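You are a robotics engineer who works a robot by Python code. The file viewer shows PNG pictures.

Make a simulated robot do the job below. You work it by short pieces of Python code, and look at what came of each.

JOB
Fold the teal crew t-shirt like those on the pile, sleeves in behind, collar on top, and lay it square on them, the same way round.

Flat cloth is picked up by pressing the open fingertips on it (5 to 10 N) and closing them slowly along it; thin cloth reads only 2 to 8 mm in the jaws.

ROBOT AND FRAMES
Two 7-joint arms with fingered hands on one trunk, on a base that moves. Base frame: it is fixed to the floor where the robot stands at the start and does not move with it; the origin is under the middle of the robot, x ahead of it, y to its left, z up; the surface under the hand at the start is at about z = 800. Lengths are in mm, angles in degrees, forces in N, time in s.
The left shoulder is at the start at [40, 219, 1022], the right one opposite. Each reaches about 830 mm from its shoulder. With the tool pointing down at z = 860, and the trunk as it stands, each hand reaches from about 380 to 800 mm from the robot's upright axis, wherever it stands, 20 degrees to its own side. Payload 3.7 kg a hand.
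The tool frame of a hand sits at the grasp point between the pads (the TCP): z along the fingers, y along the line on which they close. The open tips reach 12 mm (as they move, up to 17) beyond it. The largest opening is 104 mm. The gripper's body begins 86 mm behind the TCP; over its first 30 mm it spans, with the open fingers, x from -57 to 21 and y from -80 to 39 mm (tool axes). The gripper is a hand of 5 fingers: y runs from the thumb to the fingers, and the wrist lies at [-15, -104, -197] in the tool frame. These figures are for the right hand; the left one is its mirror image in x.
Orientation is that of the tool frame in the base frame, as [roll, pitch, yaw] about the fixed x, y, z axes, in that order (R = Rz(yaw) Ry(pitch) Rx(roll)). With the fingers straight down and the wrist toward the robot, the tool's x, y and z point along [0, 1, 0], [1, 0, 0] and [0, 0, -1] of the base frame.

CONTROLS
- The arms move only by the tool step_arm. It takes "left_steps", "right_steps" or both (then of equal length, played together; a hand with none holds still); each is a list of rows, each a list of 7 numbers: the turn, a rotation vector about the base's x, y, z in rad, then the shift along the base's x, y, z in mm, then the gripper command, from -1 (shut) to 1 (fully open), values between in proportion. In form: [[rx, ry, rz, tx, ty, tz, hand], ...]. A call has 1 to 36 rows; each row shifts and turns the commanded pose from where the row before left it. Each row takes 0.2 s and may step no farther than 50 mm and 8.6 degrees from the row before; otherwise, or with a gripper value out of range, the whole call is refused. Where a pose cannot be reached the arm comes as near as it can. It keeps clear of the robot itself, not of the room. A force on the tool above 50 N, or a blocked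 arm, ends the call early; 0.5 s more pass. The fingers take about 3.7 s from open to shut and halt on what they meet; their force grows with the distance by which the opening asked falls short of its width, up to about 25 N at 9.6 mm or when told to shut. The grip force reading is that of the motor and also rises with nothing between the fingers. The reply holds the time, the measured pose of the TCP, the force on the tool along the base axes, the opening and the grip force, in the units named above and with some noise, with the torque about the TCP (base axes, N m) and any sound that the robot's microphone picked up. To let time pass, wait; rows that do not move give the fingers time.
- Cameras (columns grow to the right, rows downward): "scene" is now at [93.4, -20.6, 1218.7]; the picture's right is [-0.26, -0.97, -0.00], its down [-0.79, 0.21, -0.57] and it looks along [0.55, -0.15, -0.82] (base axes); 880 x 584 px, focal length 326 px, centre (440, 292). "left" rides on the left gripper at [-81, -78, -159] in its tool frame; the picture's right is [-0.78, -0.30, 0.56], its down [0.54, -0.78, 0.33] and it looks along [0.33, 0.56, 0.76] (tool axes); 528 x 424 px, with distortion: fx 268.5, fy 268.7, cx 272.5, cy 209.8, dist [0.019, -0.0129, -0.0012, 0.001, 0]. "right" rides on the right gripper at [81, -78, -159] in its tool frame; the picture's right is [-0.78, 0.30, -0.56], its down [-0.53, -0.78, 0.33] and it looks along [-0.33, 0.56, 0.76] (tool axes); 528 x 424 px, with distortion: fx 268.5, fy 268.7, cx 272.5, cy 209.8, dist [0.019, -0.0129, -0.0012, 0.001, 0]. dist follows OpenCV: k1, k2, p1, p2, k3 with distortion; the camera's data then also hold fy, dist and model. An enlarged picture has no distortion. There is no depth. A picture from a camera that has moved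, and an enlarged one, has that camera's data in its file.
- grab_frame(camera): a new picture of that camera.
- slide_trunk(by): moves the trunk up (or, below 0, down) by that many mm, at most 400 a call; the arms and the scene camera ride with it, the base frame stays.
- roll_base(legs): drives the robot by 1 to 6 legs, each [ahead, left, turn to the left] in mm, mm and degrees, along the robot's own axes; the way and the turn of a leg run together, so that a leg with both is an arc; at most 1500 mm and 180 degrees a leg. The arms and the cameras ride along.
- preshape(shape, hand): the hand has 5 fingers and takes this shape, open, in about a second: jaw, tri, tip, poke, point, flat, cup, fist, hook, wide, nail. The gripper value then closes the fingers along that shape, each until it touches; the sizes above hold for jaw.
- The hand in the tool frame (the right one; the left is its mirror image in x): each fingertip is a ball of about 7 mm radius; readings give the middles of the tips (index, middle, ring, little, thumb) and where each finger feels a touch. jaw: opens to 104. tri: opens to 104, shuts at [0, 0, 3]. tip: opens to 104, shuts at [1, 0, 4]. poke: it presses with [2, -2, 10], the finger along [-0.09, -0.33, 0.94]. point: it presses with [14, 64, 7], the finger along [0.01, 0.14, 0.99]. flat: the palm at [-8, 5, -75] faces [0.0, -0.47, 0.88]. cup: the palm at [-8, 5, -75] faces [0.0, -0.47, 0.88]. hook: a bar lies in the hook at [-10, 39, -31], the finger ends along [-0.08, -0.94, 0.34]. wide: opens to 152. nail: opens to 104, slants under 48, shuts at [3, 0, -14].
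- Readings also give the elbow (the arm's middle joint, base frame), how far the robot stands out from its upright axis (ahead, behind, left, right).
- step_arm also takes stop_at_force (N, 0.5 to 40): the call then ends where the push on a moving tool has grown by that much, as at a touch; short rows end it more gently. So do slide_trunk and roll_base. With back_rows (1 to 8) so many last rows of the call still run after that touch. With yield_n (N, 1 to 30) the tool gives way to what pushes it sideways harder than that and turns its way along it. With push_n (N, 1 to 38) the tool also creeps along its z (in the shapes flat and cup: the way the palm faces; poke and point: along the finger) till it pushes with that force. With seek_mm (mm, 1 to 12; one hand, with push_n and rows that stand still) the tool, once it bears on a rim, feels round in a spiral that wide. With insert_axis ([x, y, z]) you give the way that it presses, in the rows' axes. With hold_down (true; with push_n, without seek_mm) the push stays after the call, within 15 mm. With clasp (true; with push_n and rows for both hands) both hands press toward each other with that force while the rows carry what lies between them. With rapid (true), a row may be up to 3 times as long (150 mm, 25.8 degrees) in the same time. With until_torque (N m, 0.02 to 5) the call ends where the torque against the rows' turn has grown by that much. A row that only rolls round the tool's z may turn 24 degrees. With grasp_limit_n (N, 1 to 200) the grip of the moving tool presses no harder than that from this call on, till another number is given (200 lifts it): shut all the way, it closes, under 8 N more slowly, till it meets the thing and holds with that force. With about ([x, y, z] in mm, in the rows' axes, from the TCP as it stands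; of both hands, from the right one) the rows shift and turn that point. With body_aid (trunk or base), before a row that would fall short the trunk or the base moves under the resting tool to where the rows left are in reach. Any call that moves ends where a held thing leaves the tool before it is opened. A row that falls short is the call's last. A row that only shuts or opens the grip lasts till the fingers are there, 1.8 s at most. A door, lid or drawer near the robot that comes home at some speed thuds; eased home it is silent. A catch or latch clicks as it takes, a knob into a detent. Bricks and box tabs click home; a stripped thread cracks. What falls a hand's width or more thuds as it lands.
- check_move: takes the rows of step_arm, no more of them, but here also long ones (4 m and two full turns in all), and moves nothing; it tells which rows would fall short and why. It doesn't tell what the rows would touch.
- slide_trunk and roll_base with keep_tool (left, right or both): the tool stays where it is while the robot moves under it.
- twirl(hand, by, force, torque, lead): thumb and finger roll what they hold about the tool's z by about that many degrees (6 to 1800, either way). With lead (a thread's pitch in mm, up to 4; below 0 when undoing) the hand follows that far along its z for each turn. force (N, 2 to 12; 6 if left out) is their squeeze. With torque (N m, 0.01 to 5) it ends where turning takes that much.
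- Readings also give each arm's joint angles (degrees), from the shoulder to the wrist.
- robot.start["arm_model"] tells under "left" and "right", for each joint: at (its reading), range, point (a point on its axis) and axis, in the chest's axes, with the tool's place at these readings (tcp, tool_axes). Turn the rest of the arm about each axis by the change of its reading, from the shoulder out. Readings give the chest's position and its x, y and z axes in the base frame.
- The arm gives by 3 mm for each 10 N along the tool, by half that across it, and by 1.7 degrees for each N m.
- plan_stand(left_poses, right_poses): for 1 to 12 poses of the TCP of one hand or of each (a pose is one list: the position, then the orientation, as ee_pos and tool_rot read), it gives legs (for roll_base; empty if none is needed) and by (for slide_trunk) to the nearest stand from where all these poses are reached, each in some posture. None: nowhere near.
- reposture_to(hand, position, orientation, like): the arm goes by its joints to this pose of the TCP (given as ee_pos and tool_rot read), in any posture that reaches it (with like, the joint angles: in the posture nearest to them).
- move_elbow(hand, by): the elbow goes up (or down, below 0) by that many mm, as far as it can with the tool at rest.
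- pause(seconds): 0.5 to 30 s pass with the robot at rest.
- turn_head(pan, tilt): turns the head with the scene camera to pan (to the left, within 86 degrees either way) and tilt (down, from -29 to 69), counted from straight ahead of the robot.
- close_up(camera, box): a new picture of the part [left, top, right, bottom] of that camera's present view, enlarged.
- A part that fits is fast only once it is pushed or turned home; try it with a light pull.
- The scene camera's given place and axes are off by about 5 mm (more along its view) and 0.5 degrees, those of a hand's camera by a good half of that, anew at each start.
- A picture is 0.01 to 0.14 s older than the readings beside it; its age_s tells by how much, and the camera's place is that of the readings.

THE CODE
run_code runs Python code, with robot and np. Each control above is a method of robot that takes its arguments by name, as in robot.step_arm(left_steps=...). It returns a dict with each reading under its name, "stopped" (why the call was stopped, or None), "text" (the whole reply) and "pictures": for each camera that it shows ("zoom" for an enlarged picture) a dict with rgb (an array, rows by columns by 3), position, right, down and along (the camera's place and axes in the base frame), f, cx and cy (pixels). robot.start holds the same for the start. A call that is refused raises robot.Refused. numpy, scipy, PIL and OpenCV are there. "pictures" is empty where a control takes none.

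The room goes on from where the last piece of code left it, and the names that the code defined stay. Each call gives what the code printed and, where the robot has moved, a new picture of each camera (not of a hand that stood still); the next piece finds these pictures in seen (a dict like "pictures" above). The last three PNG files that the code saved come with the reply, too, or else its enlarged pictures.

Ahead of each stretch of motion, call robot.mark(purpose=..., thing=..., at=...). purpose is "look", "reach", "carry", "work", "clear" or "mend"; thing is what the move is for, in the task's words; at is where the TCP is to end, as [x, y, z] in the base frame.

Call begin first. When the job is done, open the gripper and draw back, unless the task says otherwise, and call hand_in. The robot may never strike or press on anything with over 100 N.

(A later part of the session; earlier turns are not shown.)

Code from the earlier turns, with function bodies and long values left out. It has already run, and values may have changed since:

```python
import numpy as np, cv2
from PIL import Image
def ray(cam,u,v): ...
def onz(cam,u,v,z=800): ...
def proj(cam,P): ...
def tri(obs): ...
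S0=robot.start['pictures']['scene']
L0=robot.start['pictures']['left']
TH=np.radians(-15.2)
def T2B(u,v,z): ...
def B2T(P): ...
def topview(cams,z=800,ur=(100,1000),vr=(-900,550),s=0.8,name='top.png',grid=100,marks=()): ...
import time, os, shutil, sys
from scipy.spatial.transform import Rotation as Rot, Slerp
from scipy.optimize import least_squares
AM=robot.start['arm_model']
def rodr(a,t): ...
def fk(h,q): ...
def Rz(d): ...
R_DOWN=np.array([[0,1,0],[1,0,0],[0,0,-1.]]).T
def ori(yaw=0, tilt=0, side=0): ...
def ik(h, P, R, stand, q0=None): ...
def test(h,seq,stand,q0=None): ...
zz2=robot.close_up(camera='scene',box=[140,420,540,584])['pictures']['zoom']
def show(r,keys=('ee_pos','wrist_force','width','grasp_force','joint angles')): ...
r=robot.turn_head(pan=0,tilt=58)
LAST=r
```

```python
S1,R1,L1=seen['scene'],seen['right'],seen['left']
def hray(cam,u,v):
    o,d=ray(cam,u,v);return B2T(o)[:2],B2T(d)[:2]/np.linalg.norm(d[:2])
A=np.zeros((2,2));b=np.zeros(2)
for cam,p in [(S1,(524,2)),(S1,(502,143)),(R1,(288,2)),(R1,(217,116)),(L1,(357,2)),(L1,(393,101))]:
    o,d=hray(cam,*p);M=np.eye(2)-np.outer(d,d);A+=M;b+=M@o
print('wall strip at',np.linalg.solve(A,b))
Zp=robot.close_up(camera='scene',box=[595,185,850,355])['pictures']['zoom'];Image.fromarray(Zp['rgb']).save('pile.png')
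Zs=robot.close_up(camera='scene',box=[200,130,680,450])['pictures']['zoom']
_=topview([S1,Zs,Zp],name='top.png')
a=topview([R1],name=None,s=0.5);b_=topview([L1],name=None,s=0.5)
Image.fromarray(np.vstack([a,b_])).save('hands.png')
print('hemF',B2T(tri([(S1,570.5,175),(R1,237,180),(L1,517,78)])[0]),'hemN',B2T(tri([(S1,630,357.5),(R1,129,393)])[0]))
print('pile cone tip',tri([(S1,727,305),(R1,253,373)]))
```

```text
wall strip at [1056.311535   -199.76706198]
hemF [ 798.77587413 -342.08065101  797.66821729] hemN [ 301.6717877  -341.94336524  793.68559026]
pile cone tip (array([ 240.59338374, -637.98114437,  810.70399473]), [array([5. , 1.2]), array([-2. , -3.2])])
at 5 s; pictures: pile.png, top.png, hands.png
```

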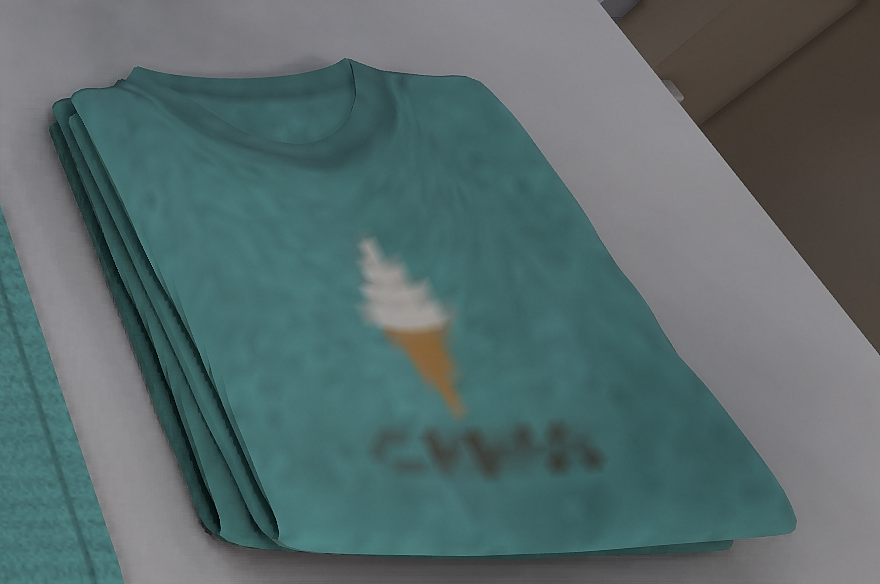

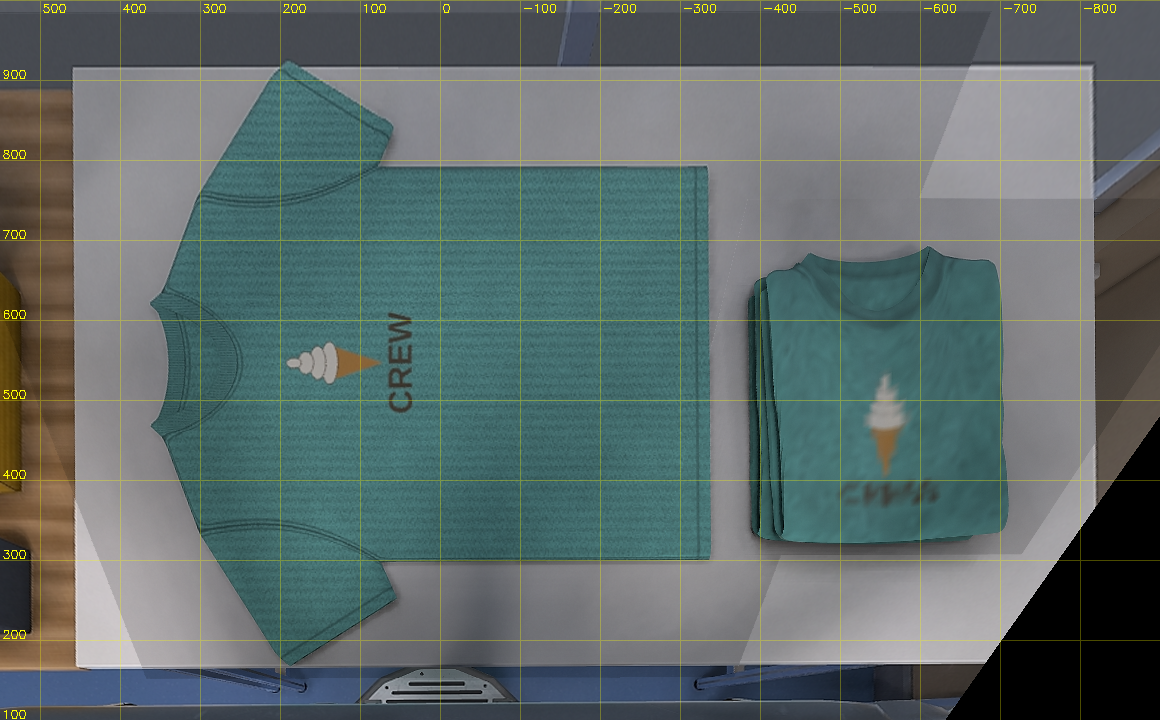

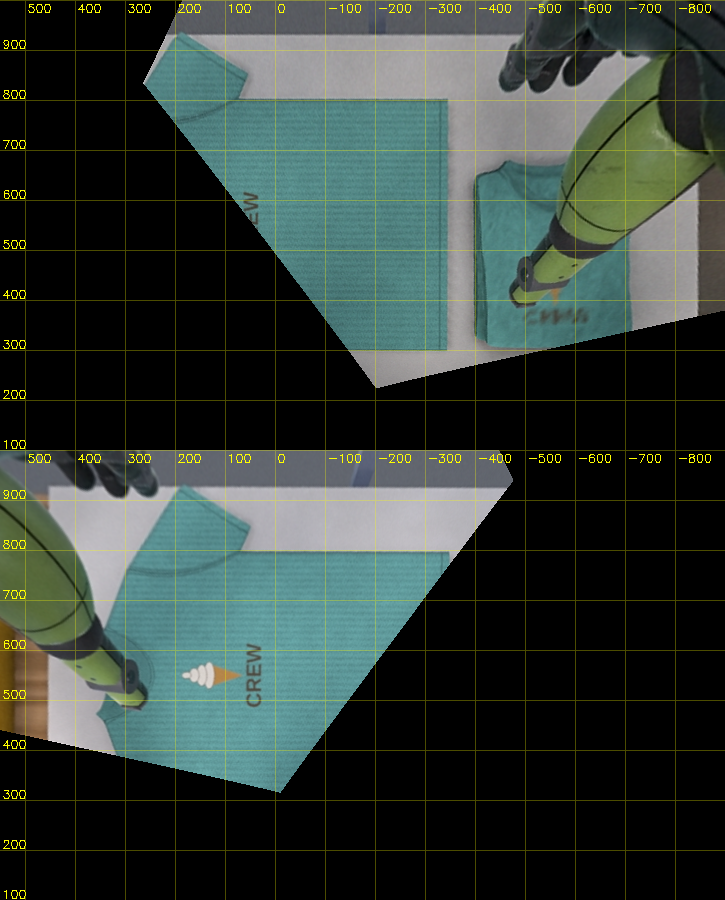

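```python
from scipy.interpolate import PchipInterpolator, CubicSpline
from scipy.spatial.transform import RotationSpline
def pose(h,r=None):
    r=r or LAST
    return np.array(r[h+'_ee_pos'],float),Rot.from_euler('xyz',r[h+'_tool_rot'],degrees=True).as_matrix()
def G(w): return float(np.clip(w/52-1,-1,1))
def ease(n,a=0.2,b=0.25):
    t=(np.arange(n)+.5)/n
    v=np.minimum(1,np.minimum(t/a if a else 1,(1-t)/b if b else 1))*np.ones(n);v=np.maximum(v,0.12)
    return np.r_[0,np.cumsum(v)/v.sum()]
def rows_from(P,Rs,g):
    out=[]
    for i in range(1,len(P)):
        out.append([float(x) for x in np.r_[Rot.from_matrix(Rs[i]@Rs[i-1].T).as_rotvec(),P[i]-P[i-1],np.clip(g[i],-1,1)]])
    return out
GRIP={'left':1.0,'right':1.0}
def plan(wps,n,a=0.2,b=0.25,start=None,knots=None):
    # wps: {hand:[(u,v,z,R,grip),...]}, the same number for each hand
    D={}
    for h,w in wps.items():
        p0,R0_=start[h] if start else pose(h)
        D[h]=(np.array([p0]+[T2B(*x[:3]) for x in w]),[R0_]+[x[3] for x in w],np.array([GRIP[h]]+[x[4] for x in w]))
    if knots is None:
        seg=np.max([np.maximum(np.linalg.norm(np.diff(d[0],axis=0),axis=1),[330*Rot.from_matrix(d[1][i+1]@d[1][i].T).magnitude() for i in range(len(d[1])-1)]) for d in D.values()],axis=0)
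        seg=np.maximum(seg,3);knots=np.r_[0,np.cumsum(seg)]/seg.sum()
    s=np.clip(ease(n,a,b),0,knots[-1]);out={}
    for h,(P,Rs,g) in D.items():
        Pt=np.array([B2T(p) for p in P]);Pi=np.array([T2B(*p) for p in PchipInterpolator(knots,Pt)(s)])
        Ri=Slerp(knots,Rot.from_matrix(Rs))(s).as_matrix()
        out[h+'_steps']=rows_from(Pi,Ri,np.interp(s,knots,g))
        A=np.array(out[h+'_steps']);
        m1=np.linalg.norm(A[:,3:6],axis=1).max();m2=np.degrees(np.linalg.norm(A[:,:3],axis=1).max())
        if m1>49.5 or m2>8.5: print('LIMIT',h,m1,m2)
    return out
def go(st,**kw):
    global LAST
    r=robot.step_arm(**st,**kw);LAST={**LAST,**r}
    for h in ('left','right'):
        if h+'_steps' in st: GRIP[h]=st[h+'_steps'][-1][6]
    show(LAST);return r
def chk(wps):
    st={}
    for h,w in wps.items():
        p0,R0_=pose(h);st[h+'_steps']=rows_from([p0]+[T2B(*x[:3]) for x in w],[R0_]+[x[3] for x in w],[GRIP[h]]+[x[4] for x in w])
    print(robot.check_move(**st)['text'])
seq=[(685,810,0),(700,950,15),(760,1150,45),(835,1330,70),(700,1200,58),(500,1000,42),(400,900,35),(330,840,30),(280,826,30)]
chk({'left':[(u,297,zz_,ori(0,t),0) for u,zz_,t in seq],'right':[(u,-318,zz_,ori(0,t),0) for u,zz_,t in seq]})
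```

```text
every row is in reach
left fingertips at the last pose, as now bent (base frame): [[395.0, 195.0, 854.0], [401.0, 211.0, 853.0], [404.0, 228.0, 857.0], [396.0, 246.0, 872.0], [298.0, 228.0, 796.0]]
right fingertips at the last pose, as now bent (base frame): [[237.0, -387.0, 854.0], [234.0, -404.0, 854.0], [227.0, -420.0, 857.0], [213.0, -431.0, 873.0], [137.0, -366.0, 797.0]]
at 5 s; pictures: scene
```

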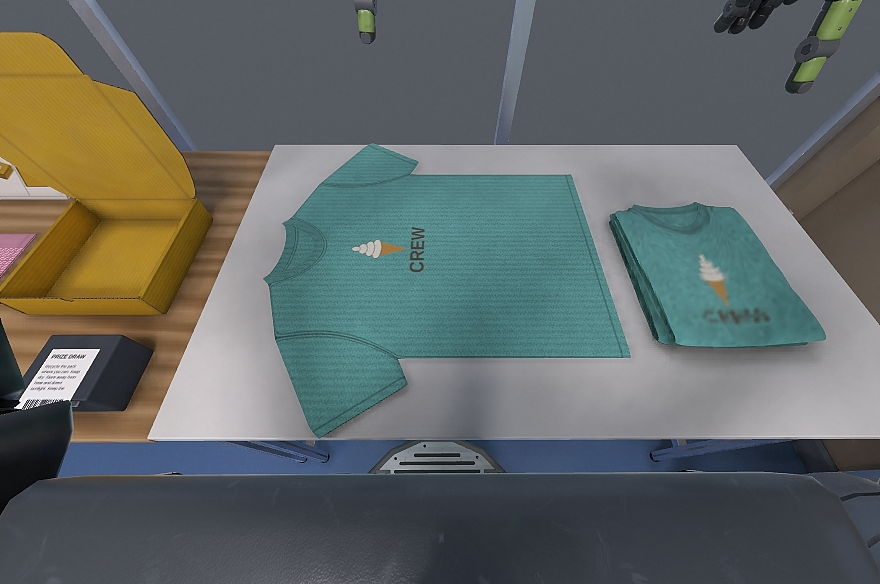

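```python
robot.mark(purpose='reach',thing='teal crew t-shirt',at=list(T2B(683,297,812)))
st=plan({'left':[(655,265,980,ori(),G(75)),(683,297,865,ori(),G(64))],'right':[(650,-314,980,ori(),G(75)),(683,-318,865,ori(),G(64))]},15)
r=go(st)
print(r['left_fingertips'],r['right_fingertips'])
P=r['pictures']
def tipsT(h,r=None):
    r=r or LAST;p,R=pose(h,r);return [B2T(p+R@np.array(t)) for t in r[h+'_fingertips']]
_=topview([P['left']],z=802,ur=(520,900),vr=(50,450),s=1.8,name='l.png',grid=50,marks=tipsT('left'))
_=topview([P['right']],z=802,ur=(520,900),vr=(-500,-100),s=1.8,name='r.png',grid=50,marks=tipsT('right'))
```

```text
stopped: None clock 9.0
left T [681.  298.6 866.4] y [ 1.  0. -0.] z [-0. -0. -1.] F [0.  0.2 0. ] w 64.9 g 0.1 q [ 79.  38. -88.  60.  68. -48.  29.]
right T [ 681.8 -316.9  866.9] y [ 1.  0. -0.] z [-0.  0. -1.] F [-0.2  0.3  0.2] w 64.9 g 0.1 q [  82.   40.  -94.   58. -106.   45. -153.]
base [-0.6  3.5] 0.2 chest z 1154.8 out [750.0, 350.0, 460.0, 470.0]
[[-7.0, 39.3, 3.9], [11.5, 40.6, 4.1], [26.4, 39.8, 0.1], [43.4, 41.2, -11.8], [-0.3, -40.2, 3.3]] [[4.7, 38.8, 3.6], [-10.8, 39.5, 4.2], [-26.6, 40.1, -0.6], [-43.2, 41.7, -12.5], [-0.4, -39.7, 2.8]]
Traceback (most recent call last):
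  File "code10", line 9, in <module>
    _=topview([P['left']],z=802,ur=(520,900),vr=(50,450),s=1.8,name='l.png',grid=50,marks=tipsT('left'))
               ~^^^^^^^^
KeyError: 'left'
at 9 s; pictures: scene, right, left
```

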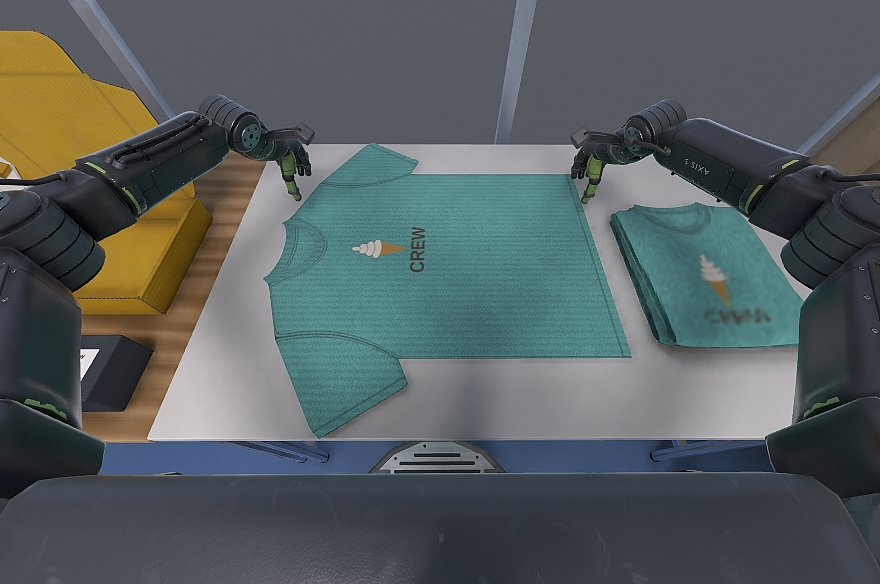

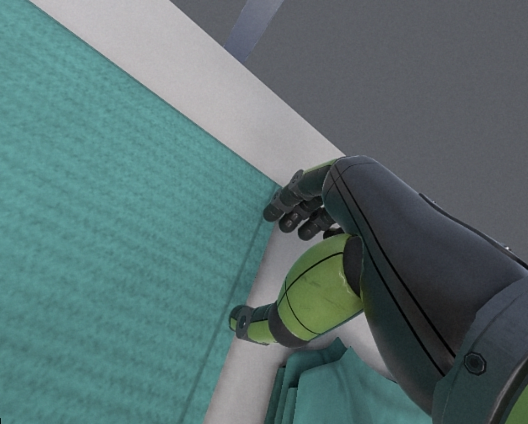

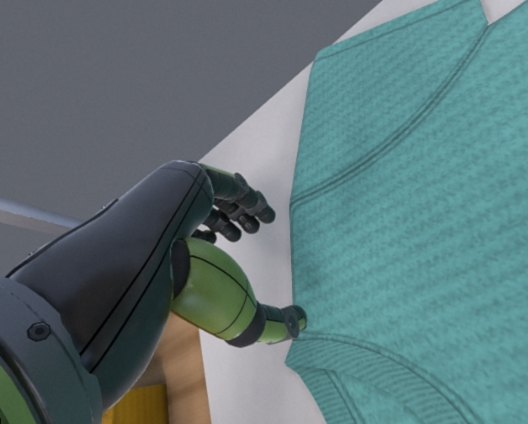

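```python
P=seen
_=topview([P['left']],z=802,ur=(520,900),vr=(50,450),s=1.8,name='l.png',grid=50,marks=tipsT('left'))
_=topview([P['right']],z=802,ur=(520,900),vr=(-500,-100),s=1.8,name='r.png',grid=50,marks=tipsT('right'))
R2,L2=P['right'],P['left']
for nm,o in [('armpit',[(L2,489,26),(L0,406,109),(L1,333,195)]),('hem corner',[(R2,281,185),(R1,237,180),(L1,517,78)])]:
    p,e=tri(o);print(nm,B2T(p).round(1),e)
```

```text
armpit [797.9  67.9 800.2] [array([-0.2,  0.4]), array([-0.4, -0.8]), array([0.5, 0.4])]
hem corner [ 783.5 -331.8  823.9] [array([5.4, 5. ]), array([-1.9, -0.7]), array([-2.6,  0.1])]
at 9 s; pictures: l.png, r.png
```

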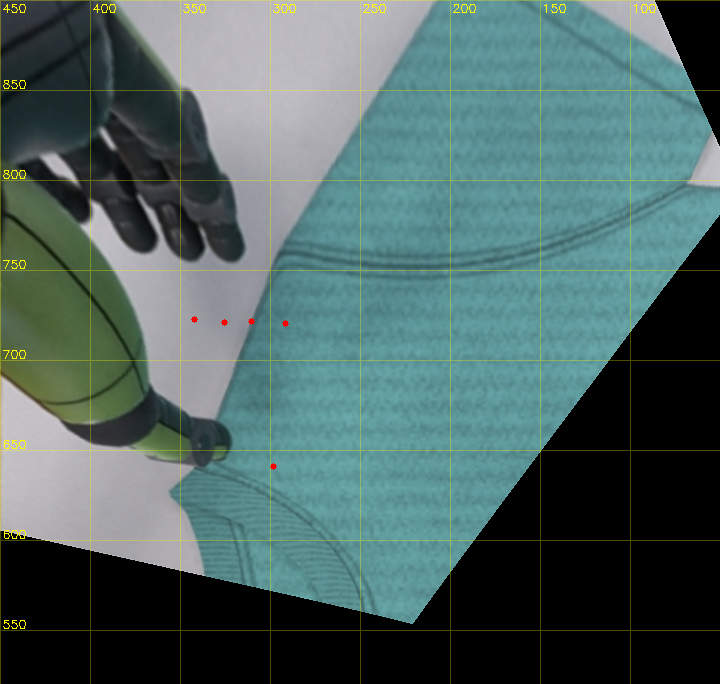

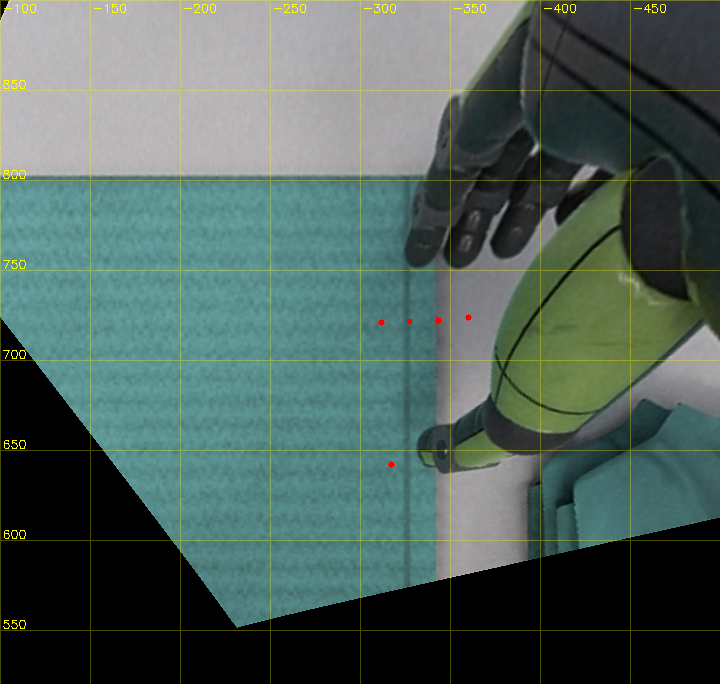

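```python
st=plan({'left':[(686,293,835,ori(),G(64)),(686,293,820,ori(),G(64))],'right':[(689,-321,835,ori(),G(64)),(689,-321,820,ori(),G(64))]},5,a=0.2,b=0.5)
r=go(st)
robot.mark(purpose='work',thing='teal crew t-shirt',at=list(T2B(686,293,812)))
rows=[[0,0,0,0,0,0,G(64)]]*5
r=go({'left_steps':rows,'right_steps':rows},push_n=7)
print(r['text'][:600])
```

```text
stopped: None clock 10.3
left T [687.1 292.4 820. ] y [ 1.  0. -0.] z [-0. -0. -1.] F [0.  0.  0.3] w 64.9 g 0.0 q [ 76.  34. -90.  53.  68. -42.  28.]
right T [ 688.4 -321.2  819.6] y [ 1.  0. -0.] z [-0.  0. -1.] F [0.1 0.1 0. ] w 64.9 g 0.1 q [  77.   36.  -94.   50. -104.   40. -158.]
base [-0.6  3.5] 0.2 chest z 1156.4 out [760.0, 350.0, 440.0, 460.0]
stopped: None clock 11.6
left T [686.9 292.6 810.6] y [1.   0.   0.01] z [ 0.01 -0.   -1.  ] F [-0.6 -0.1  5.4] w 64.6 g 0.0 q [ 74.  33. -89.  51.  68. -41.  28.]
right T [ 689.1 -321.2  815.3] y [1.   0.   0.01] z [ 0.01  0.   -1.  ] F [-0.2  0.5  6.3] w 64.6 g 0.0 q [  76.   35.  -93.   49. -104.   38. -158.]
base [-0.6  3.5] 0.2 chest z 1156.3 out [760.0, 350.0, 440.0, 450.0]
clock: 11.6
left_ee_pos: [739.6, 102.3, 810.6]
left_tool_rot: [179.7, 0.2, 74.8]
left_wrist_force: [-0.6, 0.1, 5.4]
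left_mean force: [0.03, 0.1, 1.58]
left_moment: [0.03, 0.05, 0.01]
left_width: 64.6
left_grasp_force: 0.0
left_shape: jaw
left_fingertips: [[-7.0, 39.3, 3.9], [11.3, 39.3, 4.1], [26.4, 39.8, 0.1], [43.4, 41.2, -11.8], [-0.1, -41.1, 3.1]]
left_joint angles: [74.3, 33.4, -89.2, 51.2, 68.0, -40.9, 27.5]
left_elbow: [393.2, 285.0, 1082.9]
right_ee_pos: [580.8, -490.6, 815.3]
right_tool_rot: [179.7, -0.2, 74.9]
right_wrist_force: [-0.1, 0.5, 6.3]
right_mean force: [-0.05, 0.08, 3.29]
at 12 s; pictures: scene, right, left
```

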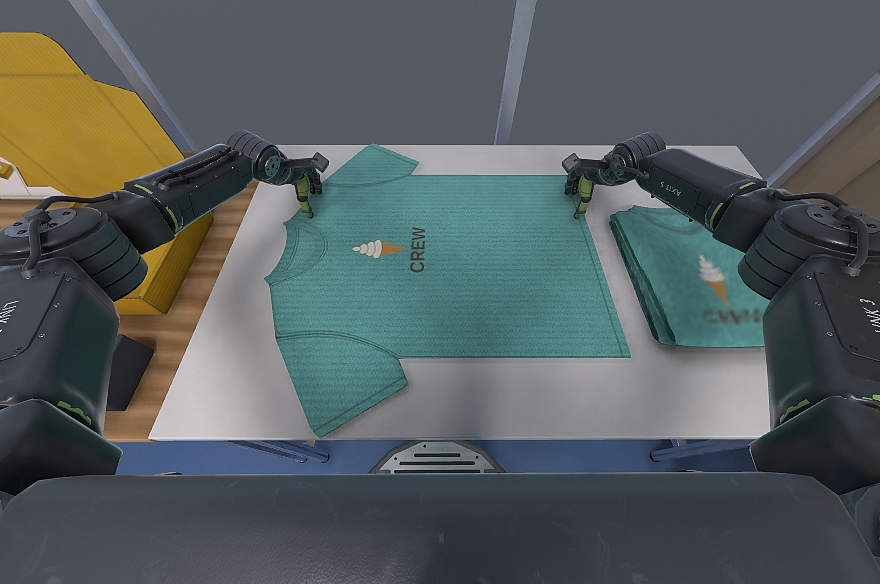

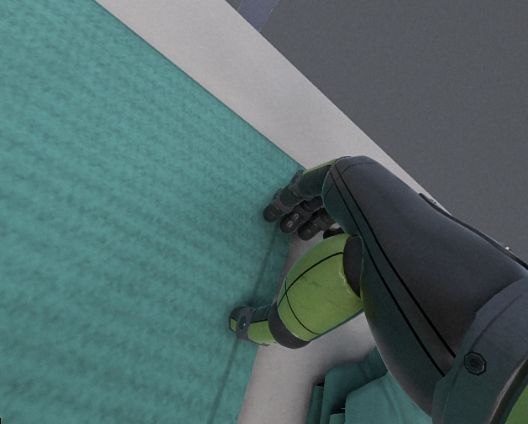

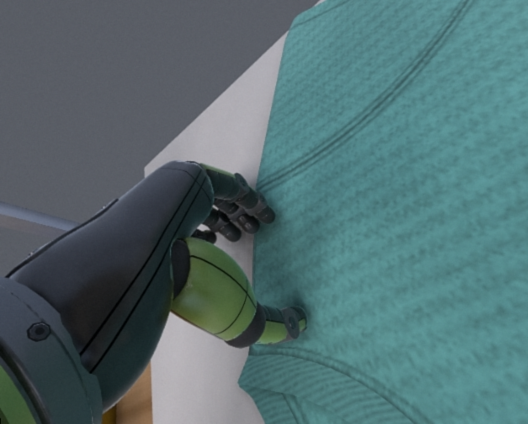

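```python
def closerows(w0,n=16,pre=2,post=2):
    return [[0,0,0,0,0,0,G(w0)]]*pre+[[0,0,0,0,0,0,G(w0*(1-(i+1)/n))] for i in range(n)]+[[0,0,0,0,0,0,-1]]*post
rows=closerows(64)
r=go({'left_steps':rows,'right_steps':rows},push_n=7)
print(r['text'])
zl=robot.close_up(camera='left',box=[170,170,400,355])['pictures']['zoom'];Image.fromarray(zl['rgb']).save('l.png')
zr=robot.close_up(camera='right',box=[140,170,370,355])['pictures']['zoom'];Image.fromarray(zr['rgb']).save('r.png')
```

```text
stopped: None clock 17.5
left T [687.9 291.3 810.3] y [1.   0.   0.01] z [ 0.01 -0.01 -1.  ] F [-1.   0.3  7.8] w 12.0 g 25.1 q [ 74.  33. -89.  51.  68. -41.  28.]
right T [ 690.  -321.6  814.8] y [1.   0.   0.01] z [ 0.01 -0.   -1.  ] F [ 0.8 -0.5  7.9] w 9.7 g 25.0 q [  76.   35.  -94.   48. -105.   38. -158.]
base [-0.6  3.5] 0.2 chest z 1156.3 out [740.0, 350.0, 440.0, 450.0]
clock: 17.5
left_ee_pos: [740.2, 100.8, 810.3]
left_tool_rot: [179.4, 0.4, 74.8]
left_wrist_force: [-0.9, 0.6, 7.8]
left_mean force: [0.26, -0.13, 6.84]
left_moment: [-0.08, -0.06, -0.01]
left_width: 12.0
left_grasp_force: 25.1
left_shape: jaw
left_fingertips: [[-6.2, 15.4, 3.9], [11.2, 15.3, 3.0], [27.2, 10.1, 0.3], [42.0, 11.7, -11.9], [-2.3, -1.0, 0.0]]
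left_joint angles: [74.1, 33.2, -89.0, 51.0, 67.8, -40.6, 27.5]
left_elbow: [393.0, 284.1, 1082.0]
right_ee_pos: [581.5, -491.3, 814.8]
right_tool_rot: [179.5, 0.1, 74.8]
right_wrist_force: [0.6, -0.7, 7.9]
right_mean force: [0.57, 0.11, 6.79]
right_moment: [-0.03, -0.08, -0.01]
right_width: 9.7
right_grasp_force: 25.0
right_shape: jaw
right_fingertips: [[6.4, 12.8, 3.7], [-11.5, 14.2, 2.6], [-26.6, 8.3, 0.5], [-42.4, 10.3, -11.7], [2.2, -3.1, 0.7]]
right_joint angles: [76.5, 35.1, -93.6, 48.4, -104.7, 38.3, -157.9]
right_elbow: [192.8, -451.0, 1092.1]
left joints allow a turn about the tool's z of: [30.0, -60.0]
right joints allow a turn about the tool's z of: [60.0, 0.0]
trunk travel left (down, up): [-394.0, 78.0]
robot x, y, heading: [0.3, 3.5, -15.0]
stands out: [740.0, 350.0, 440.0, 450.0]
chest position: [1.3, -0.5, 1156.3]
chest axes: [[0.9658, -0.2594, -0.0011], [0.2594, 0.9658, 0.0001], [0.001, -0.0004, 1.0]]
head pan, tilt: [0.0, 57.9]
at 18 s; pictures: scene, right, left, l.png, r.png
```

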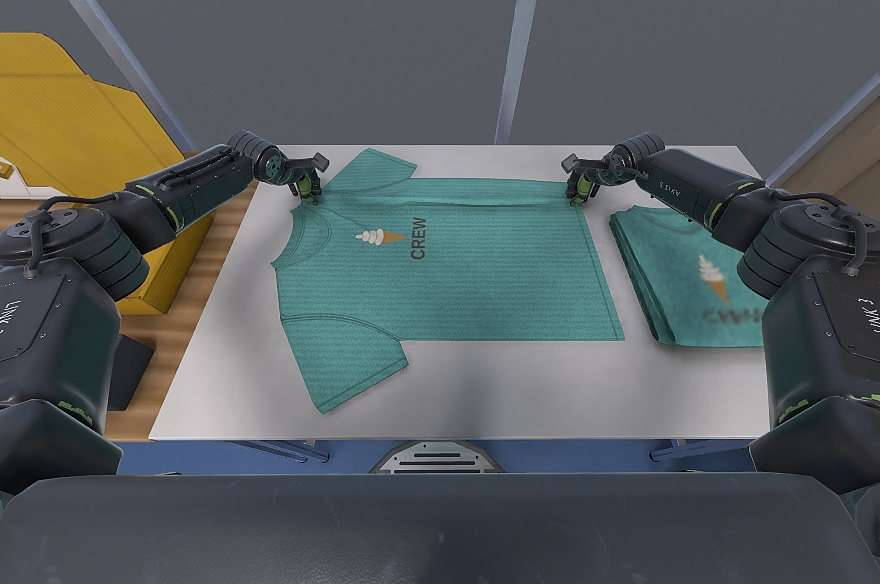

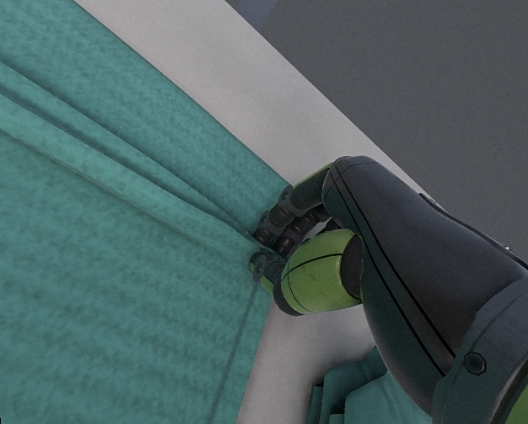

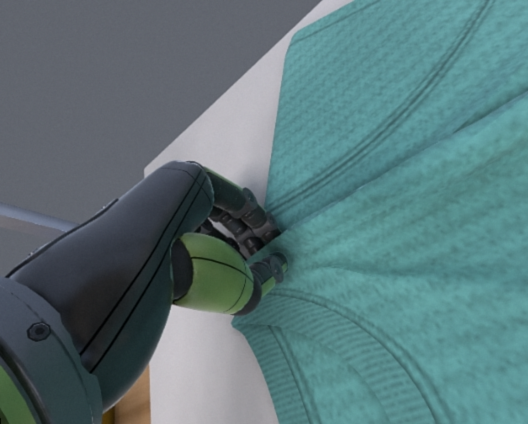

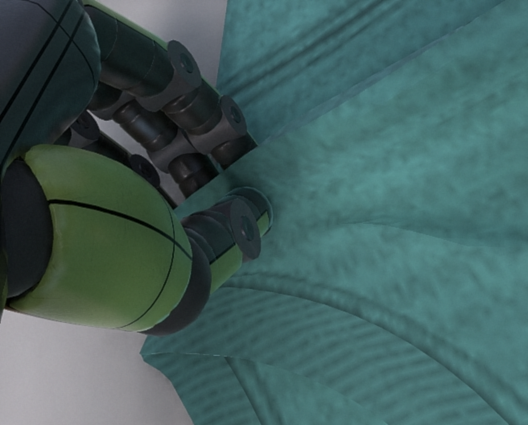

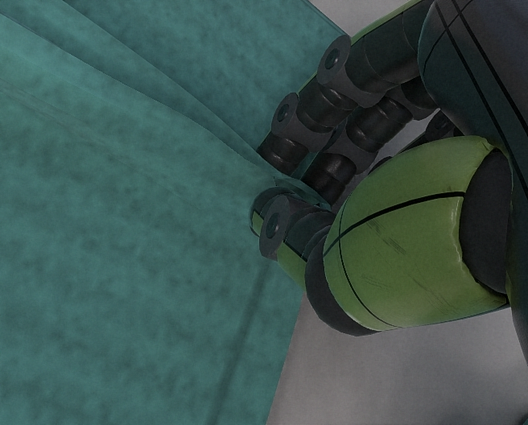

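```python
VL,VR=292,-322
def both(seq,vl=None,vr=None,g=-1):
    return {'left':[(u,VL if vl is None else vl,zz_,ori(0,t),g) for u,zz_,t in seq],'right':[(u+2,VR if vr is None else vr,zz_+3,ori(0,t),g) for u,zz_,t in seq]}
robot.mark(purpose='work',thing='teal crew t-shirt',at=list(T2B(835,292,1335)))
st=plan(both([(690,880,3),(730,1080,30)]),14,a=0.35,b=0.25)
r=go(st)
```

```text
stopped: None clock 20.9
left T [ 728.9  292.6 1074.2] y [ 0.87 -0.    0.49] z [ 0.49  0.01 -0.87] F [ 0.1 -0.8 -0.6] w 9.2 g 25.0 q [ 90.  46. -83.  76.  46. -43.  47.]
right T [ 731.1 -321.8 1077.5] y [ 0.87 -0.    0.49] z [ 0.49  0.   -0.87] F [ 0.3  0.7 -0.7] w 4.6 g 25.2 q [  94.   48.  -88.   73. -129.   38. -136.]
base [-0.6  3.5] 0.2 chest z 1156.1 out [760.0, 350.0, 500.0, 510.0]
at 21 s; pictures: scene, right, left
```

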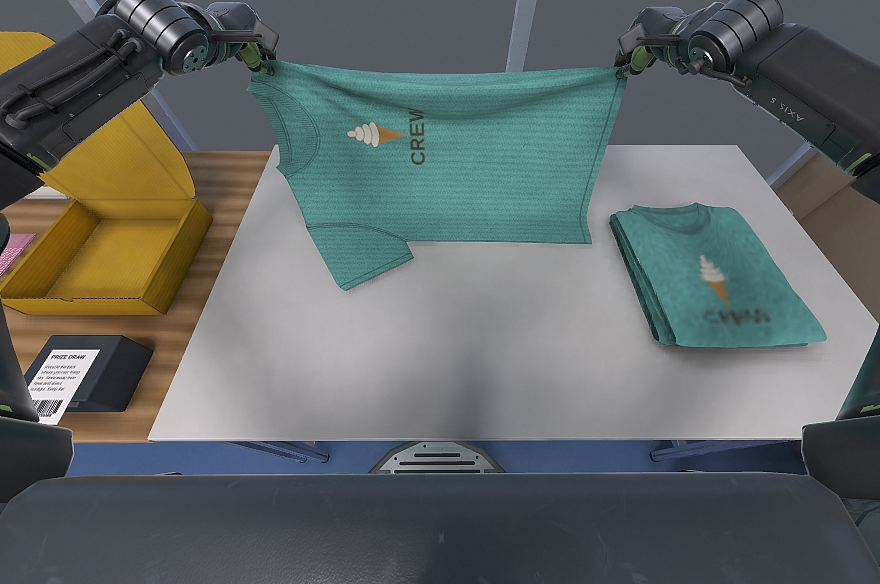

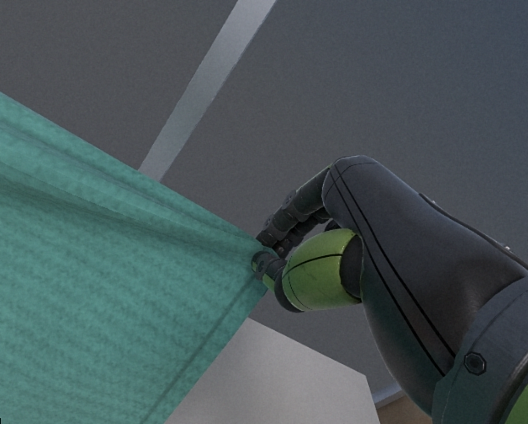

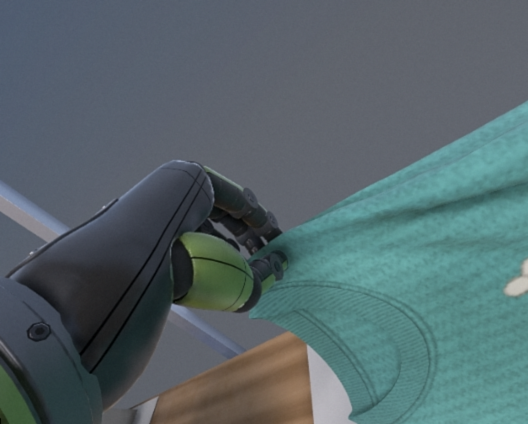

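```python
zr=robot.close_up(camera='right',box=[190,200,340,320])['pictures']['zoom'];Image.fromarray(zr['rgb']).save('r.png')
zs=robot.close_up(camera='scene',box=[440,40,740,260])['pictures']['zoom'];Image.fromarray(zs['rgb']).save('s.png')
print(LAST['right_fingertips'],LAST['left_fingertips'])
```

```text
[[4.5, 13.9, 4.7], [-10.5, 13.2, 4.9], [-27.4, 4.7, 0.5], [-42.7, 6.8, -12.2], [1.4, -2.6, -0.1]] [[-7.6, 14.7, 3.7], [9.9, 13.9, 3.0], [26.4, 8.4, 0.0], [43.0, 10.7, -11.3], [-2.5, -0.6, -0.2]]
at 22 s; pictures: r.png, s.png
```

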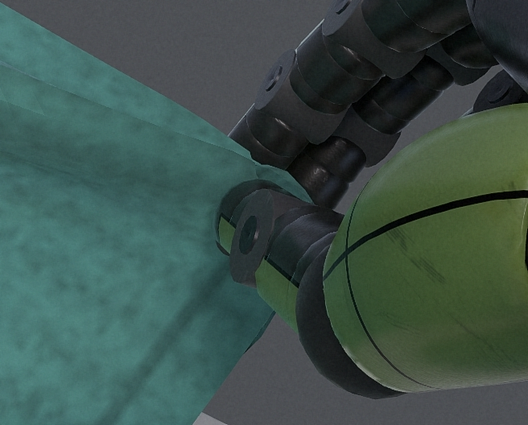

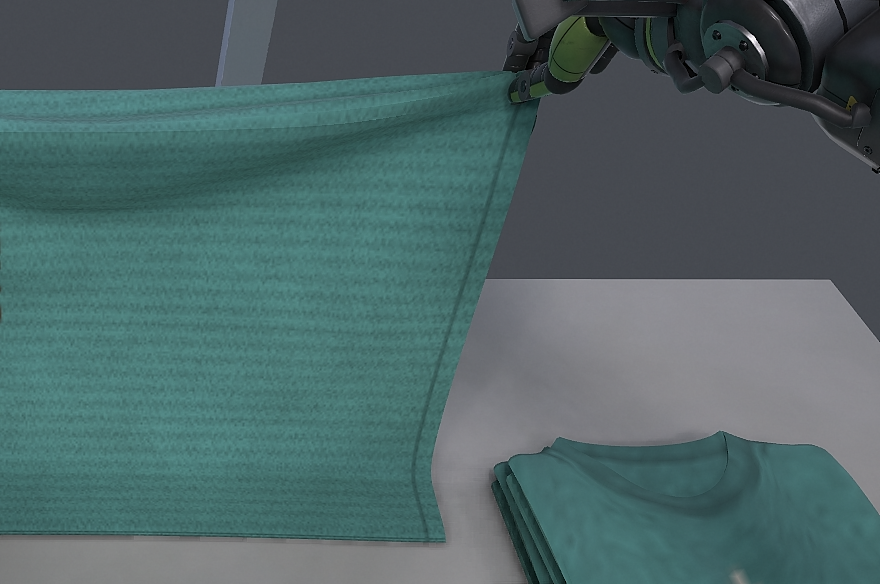

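```python
st=plan(both([(790,1220,50),(838,1320,68)]),13,a=0.25,b=0.4)
r=go(st)
```

```text
stopped: None clock 25.4
left T [ 837.8  292.5 1320.8] y [ 0.37 -0.    0.93] z [ 0.93 -0.   -0.37] F [ 0.3 -0.7 -0.6] w 9.2 g 25.3 q [ 96.  23. -63.  34.  13. -10.  52.]
right T [ 841.7 -322.9 1324.2] y [0.37 0.   0.93] z [ 0.93 -0.   -0.37] F [ 0.8  0.8 -0.8] w 4.6 g 24.7 q [ 101.   24.  -77.   26. -150.    2. -132.]
base [-0.6  3.5] 0.2 chest z 1158.2 out [860.0, 340.0, 400.0, 400.0]
at 26 s; pictures: scene, right, left
```

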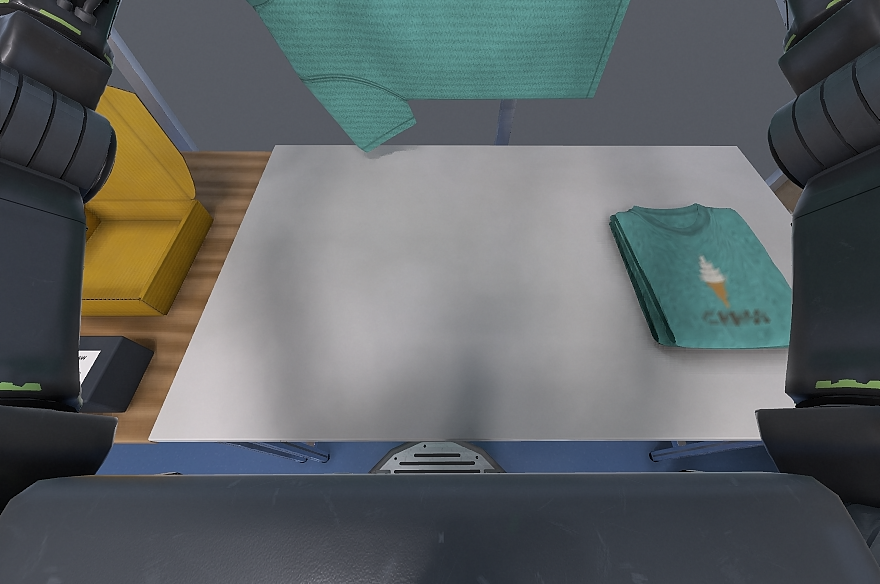

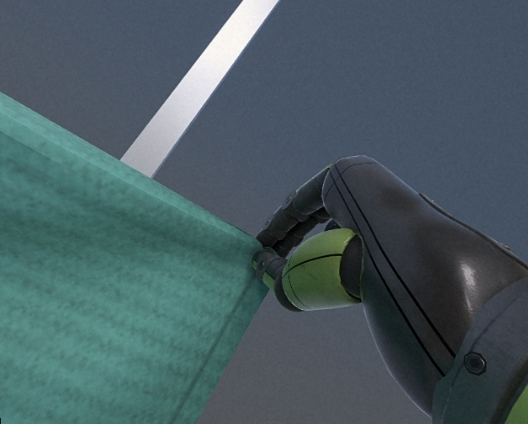

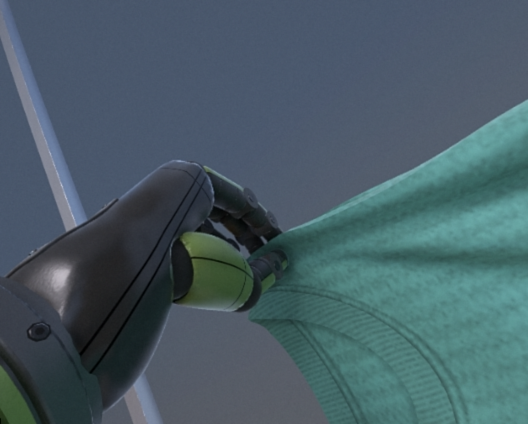

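```python
seq=[(805,1302,66,10),(700,1200,58,38),(500,1005,45,40),(385,895,38,40),(325,845,35,40),(305,835,35,40)]
wp={'left':[(u,VL+dv,zz_,ori(0,t),-1) for u,zz_,t,dv in seq],'right':[(u+2,VR+dv,zz_+4,ori(0,t),-1) for u,zz_,t,dv in seq]}
st=plan(wp,32,a=0.15,b=0.25)
c=robot.check_move(**st);print(c['text'][:500])
```

```text
right hand would fall short: row 8, 10 (row 8: joint 5 at its end (1 is at the shoulder); short by 12.0 mm and 1.0 degrees; another posture of the arm reaches the last pose; with body_aid the robot looks for a place from which the rows are in reach)
left fingertips at the last pose, as now bent (base frame): [[394.0, 230.0, 840.0], [397.0, 246.0, 840.0], [395.0, 264.0, 839.0], [395.0, 281.0, 850.0], [381.0, 237.0, 834.0]]
right fingertips at the last pose, as now bent (base frame): [[236.0, -351
at 26 s; pictures: scene
```

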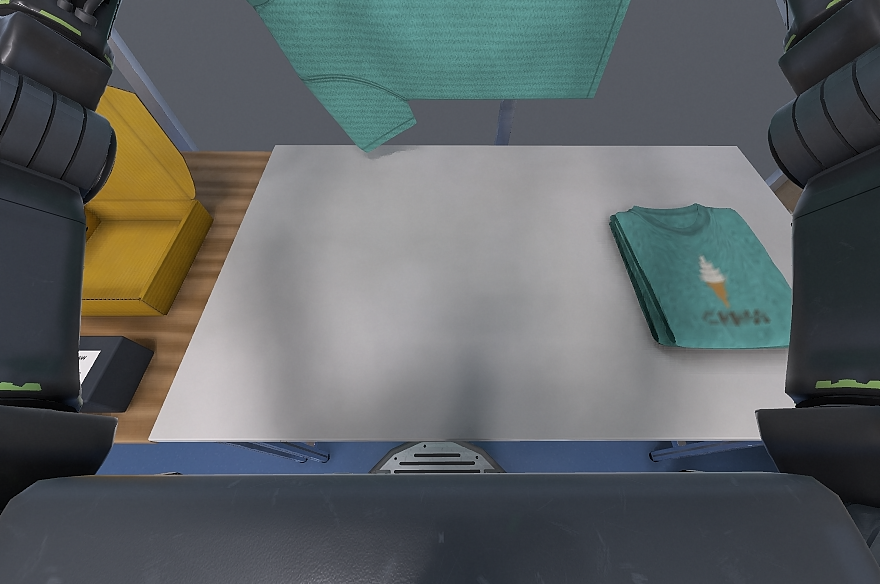

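```python
for tl in [(58,45,35,32,30,30),(55,40,30,30,30,30),(52,35,25,25,28,30)]:
    seq=[(805,1302,tl[0],10),(700,1200,tl[1],38),(500,1005,tl[2],40),(385,895,tl[3],40),(325,845,tl[4],40),(305,835,tl[5],40)]
    wp={'left':[(u,VL+dv,zz_,ori(0,t),-1) for u,zz_,t,dv in seq],'right':[(u+2,VR+dv,zz_+4,ori(0,t),-1) for u,zz_,t,dv in seq]}
    st=plan(wp,32,a=0.15,b=0.25)
    c=robot.check_move(**st);print(tl,c['text'].split('left fingertips')[0])
print([k for k in c.keys()])
```

```text
(58, 45, 35, 32, 30, 30) right hand would fall short: row 24, 25, 26, 28, 30 (row 24: joint 4, 5 at its end (1 is at the shoulder); short by 18.0 mm and 0.0 degrees; the last pose is in reach with the trunk moved by 50.0 mm; with body_aid the robot looks for a place from which the rows are in reach)

(55, 40, 30, 30, 30, 30) right hand would fall short: row 24, 25, 26, 27, 28, 30 (row 24: joint 4, 5 at its end (1 is at the shoulder); short by 18.0 mm and 0.0 degrees; the last pose is in reach with the trunk moved by 50.0 mm; with body_aid the robot looks for a place from which the rows are in reach)

(52, 35, 25, 25, 28, 30) right hand would fall short: row 24, 25, 26, 27, 28, 29, 30, 32 (row 24: joint 4, 5 at its end (1 is at the shoulder); short by 9.0 mm and 0.0 degrees; the last pose is in reach with the trunk moved by 50.0 mm; with body_aid the robot looks for a place from which the rows are in reach)

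['stopped', 'text', 'right hand would fall short', 'left fingertips at the last pose, as now bent (base frame)', 'right fingertips at the last pose, as now bent (base frame)', 'pictures']
at 26 s; pictures: scene
```

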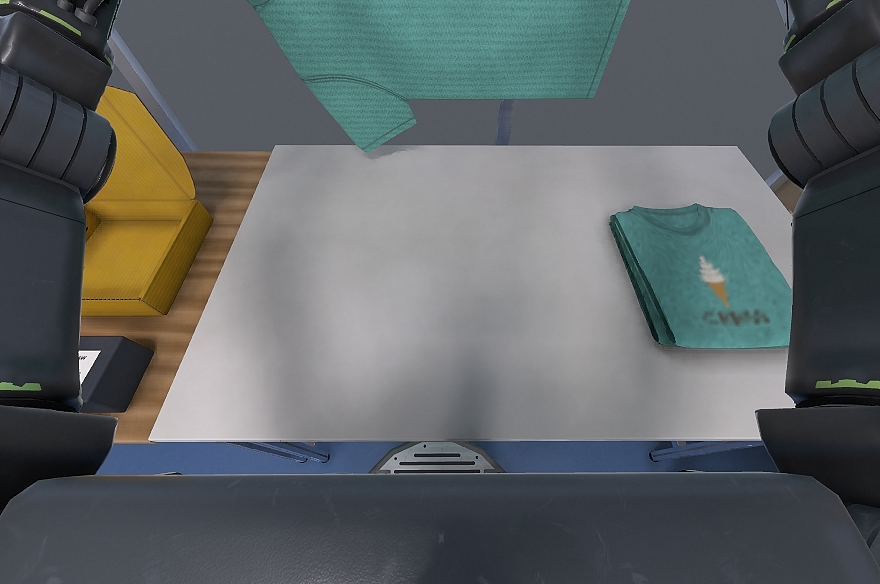

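```python
def laywp(tl,dv,uend=305,side=0,yaw=0):
    us=[805,700,500,385,uend+20,uend];zs=[1302,1200,1005,895,845,835];dvs=[0.25,0.95,1,1,1,1];f=[0,0.3,1,1,1,1]
    return {'left':[(u,VL+dv*k,zz_,ori(0,t),-1) for u,zz_,t,k in zip(us,zs,tl,dvs)],'right':[(u+2,VR+dv*k,zz_+4,ori(yaw*ff,t,side*ff),-1) for u,zz_,t,k,ff in zip(us,zs,tl,dvs,f)]}
for tl,dv,ue,sd,yw in [((58,45,35,32,30,30),0,305,0,0),((58,45,35,32,30,30),20,305,0,0),((58,45,35,32,30,30),40,305,10,0),((58,45,35,32,30,30),40,305,0,10),((58,45,35,32,30,30),30,305,10,8),((58,45,35,32,30,30),40,305,15,8)]:
    st=plan(laywp(tl,dv,ue,sd,yw),32,a=0.15,b=0.25)
    c=robot.check_move(**st);print(tl,dv,ue,sd,yw,c['text'].split('left fingertips')[0][:170])
print((Rz(-np.degrees(TH))@ori(0,30,10))[:,2])
```

```text
(58, 45, 35, 32, 30, 30) 0 305 0 0 every row is in reach

(58, 45, 35, 32, 30, 30) 20 305 0 0 every row is in reach

(58, 45, 35, 32, 30, 30) 40 305 10 0 every row is in reach

(58, 45, 35, 32, 30, 30) 40 305 0 10 every row is in reach

(58, 45, 35, 32, 30, 30) 30 305 10 8 every row is in reach

(58, 45, 35, 32, 30, 30) 40 305 15 8 every row is in reach

[ 0.5         0.15038373 -0.85286853]
at 26 s; pictures: scene
```

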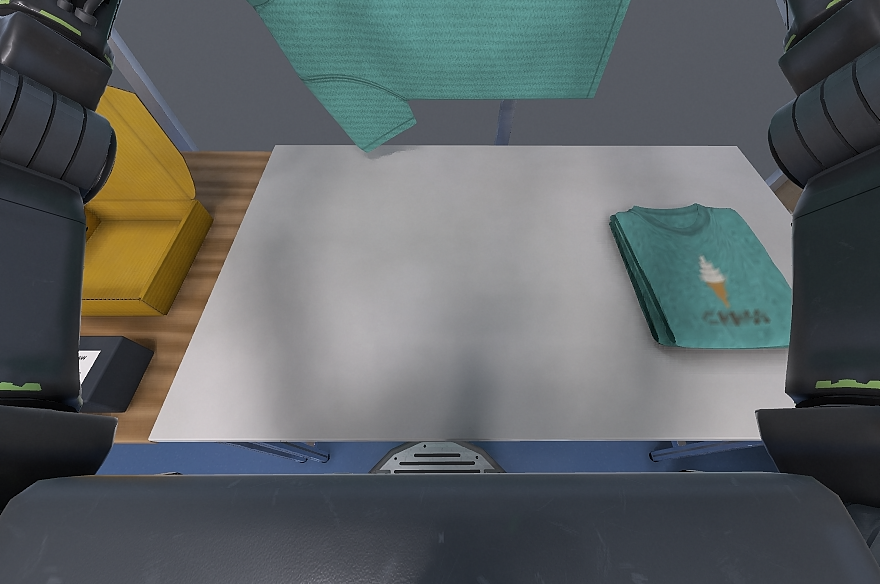

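```python
st=plan(laywp((58,45,35,32,30,30),35,305,6,8),33,a=0.15,b=0.25)
c=robot.check_move(**st);print(c['text'].split('left fingertips')[0])
assert 'every row' in c['text']
robot.mark(purpose='work',thing='teal crew t-shirt',at=list(T2B(300,327,820)))
r=go(st)
def snap(name='top.png',z=803,ur=(150,930),vr=(-700,480),s=0.95,box=(140,130,760,450),**k):
    s0=robot.grab_frame(camera='scene')['pictures']['scene']
    zs=robot.close_up(camera='scene',box=list(box))['pictures']['zoom']
    topview([s0,zs],z=z,ur=ur,vr=vr,s=s,name=name,**k);return s0,zs
S,ZS=snap()
```

```text
every row is in reach

stopped: None clock 35.0
left T [305.5 327.6 834.2] y [0.87 0.01 0.5 ] z [ 0.5  -0.   -0.87] F [0.2 0.1 0. ] w 7.6 g 24.9 q [  56.   95. -123.  140.  -55.  -59.  123.]
right T [ 304.7 -286.   837.6] y [0.86 0.07 0.5 ] z [ 0.48  0.16 -0.86] F [ 0.4  0.  -0.1] w 4.6 g 25.2 q [ -56.   35.   19.  140. -160.   18. -157.]
base [-0.6  3.5] 0.2 chest z 1156.2 out [340.0, 350.0, 600.0, 480.0]
at 35 s; pictures: scene, right, left, top.png
```

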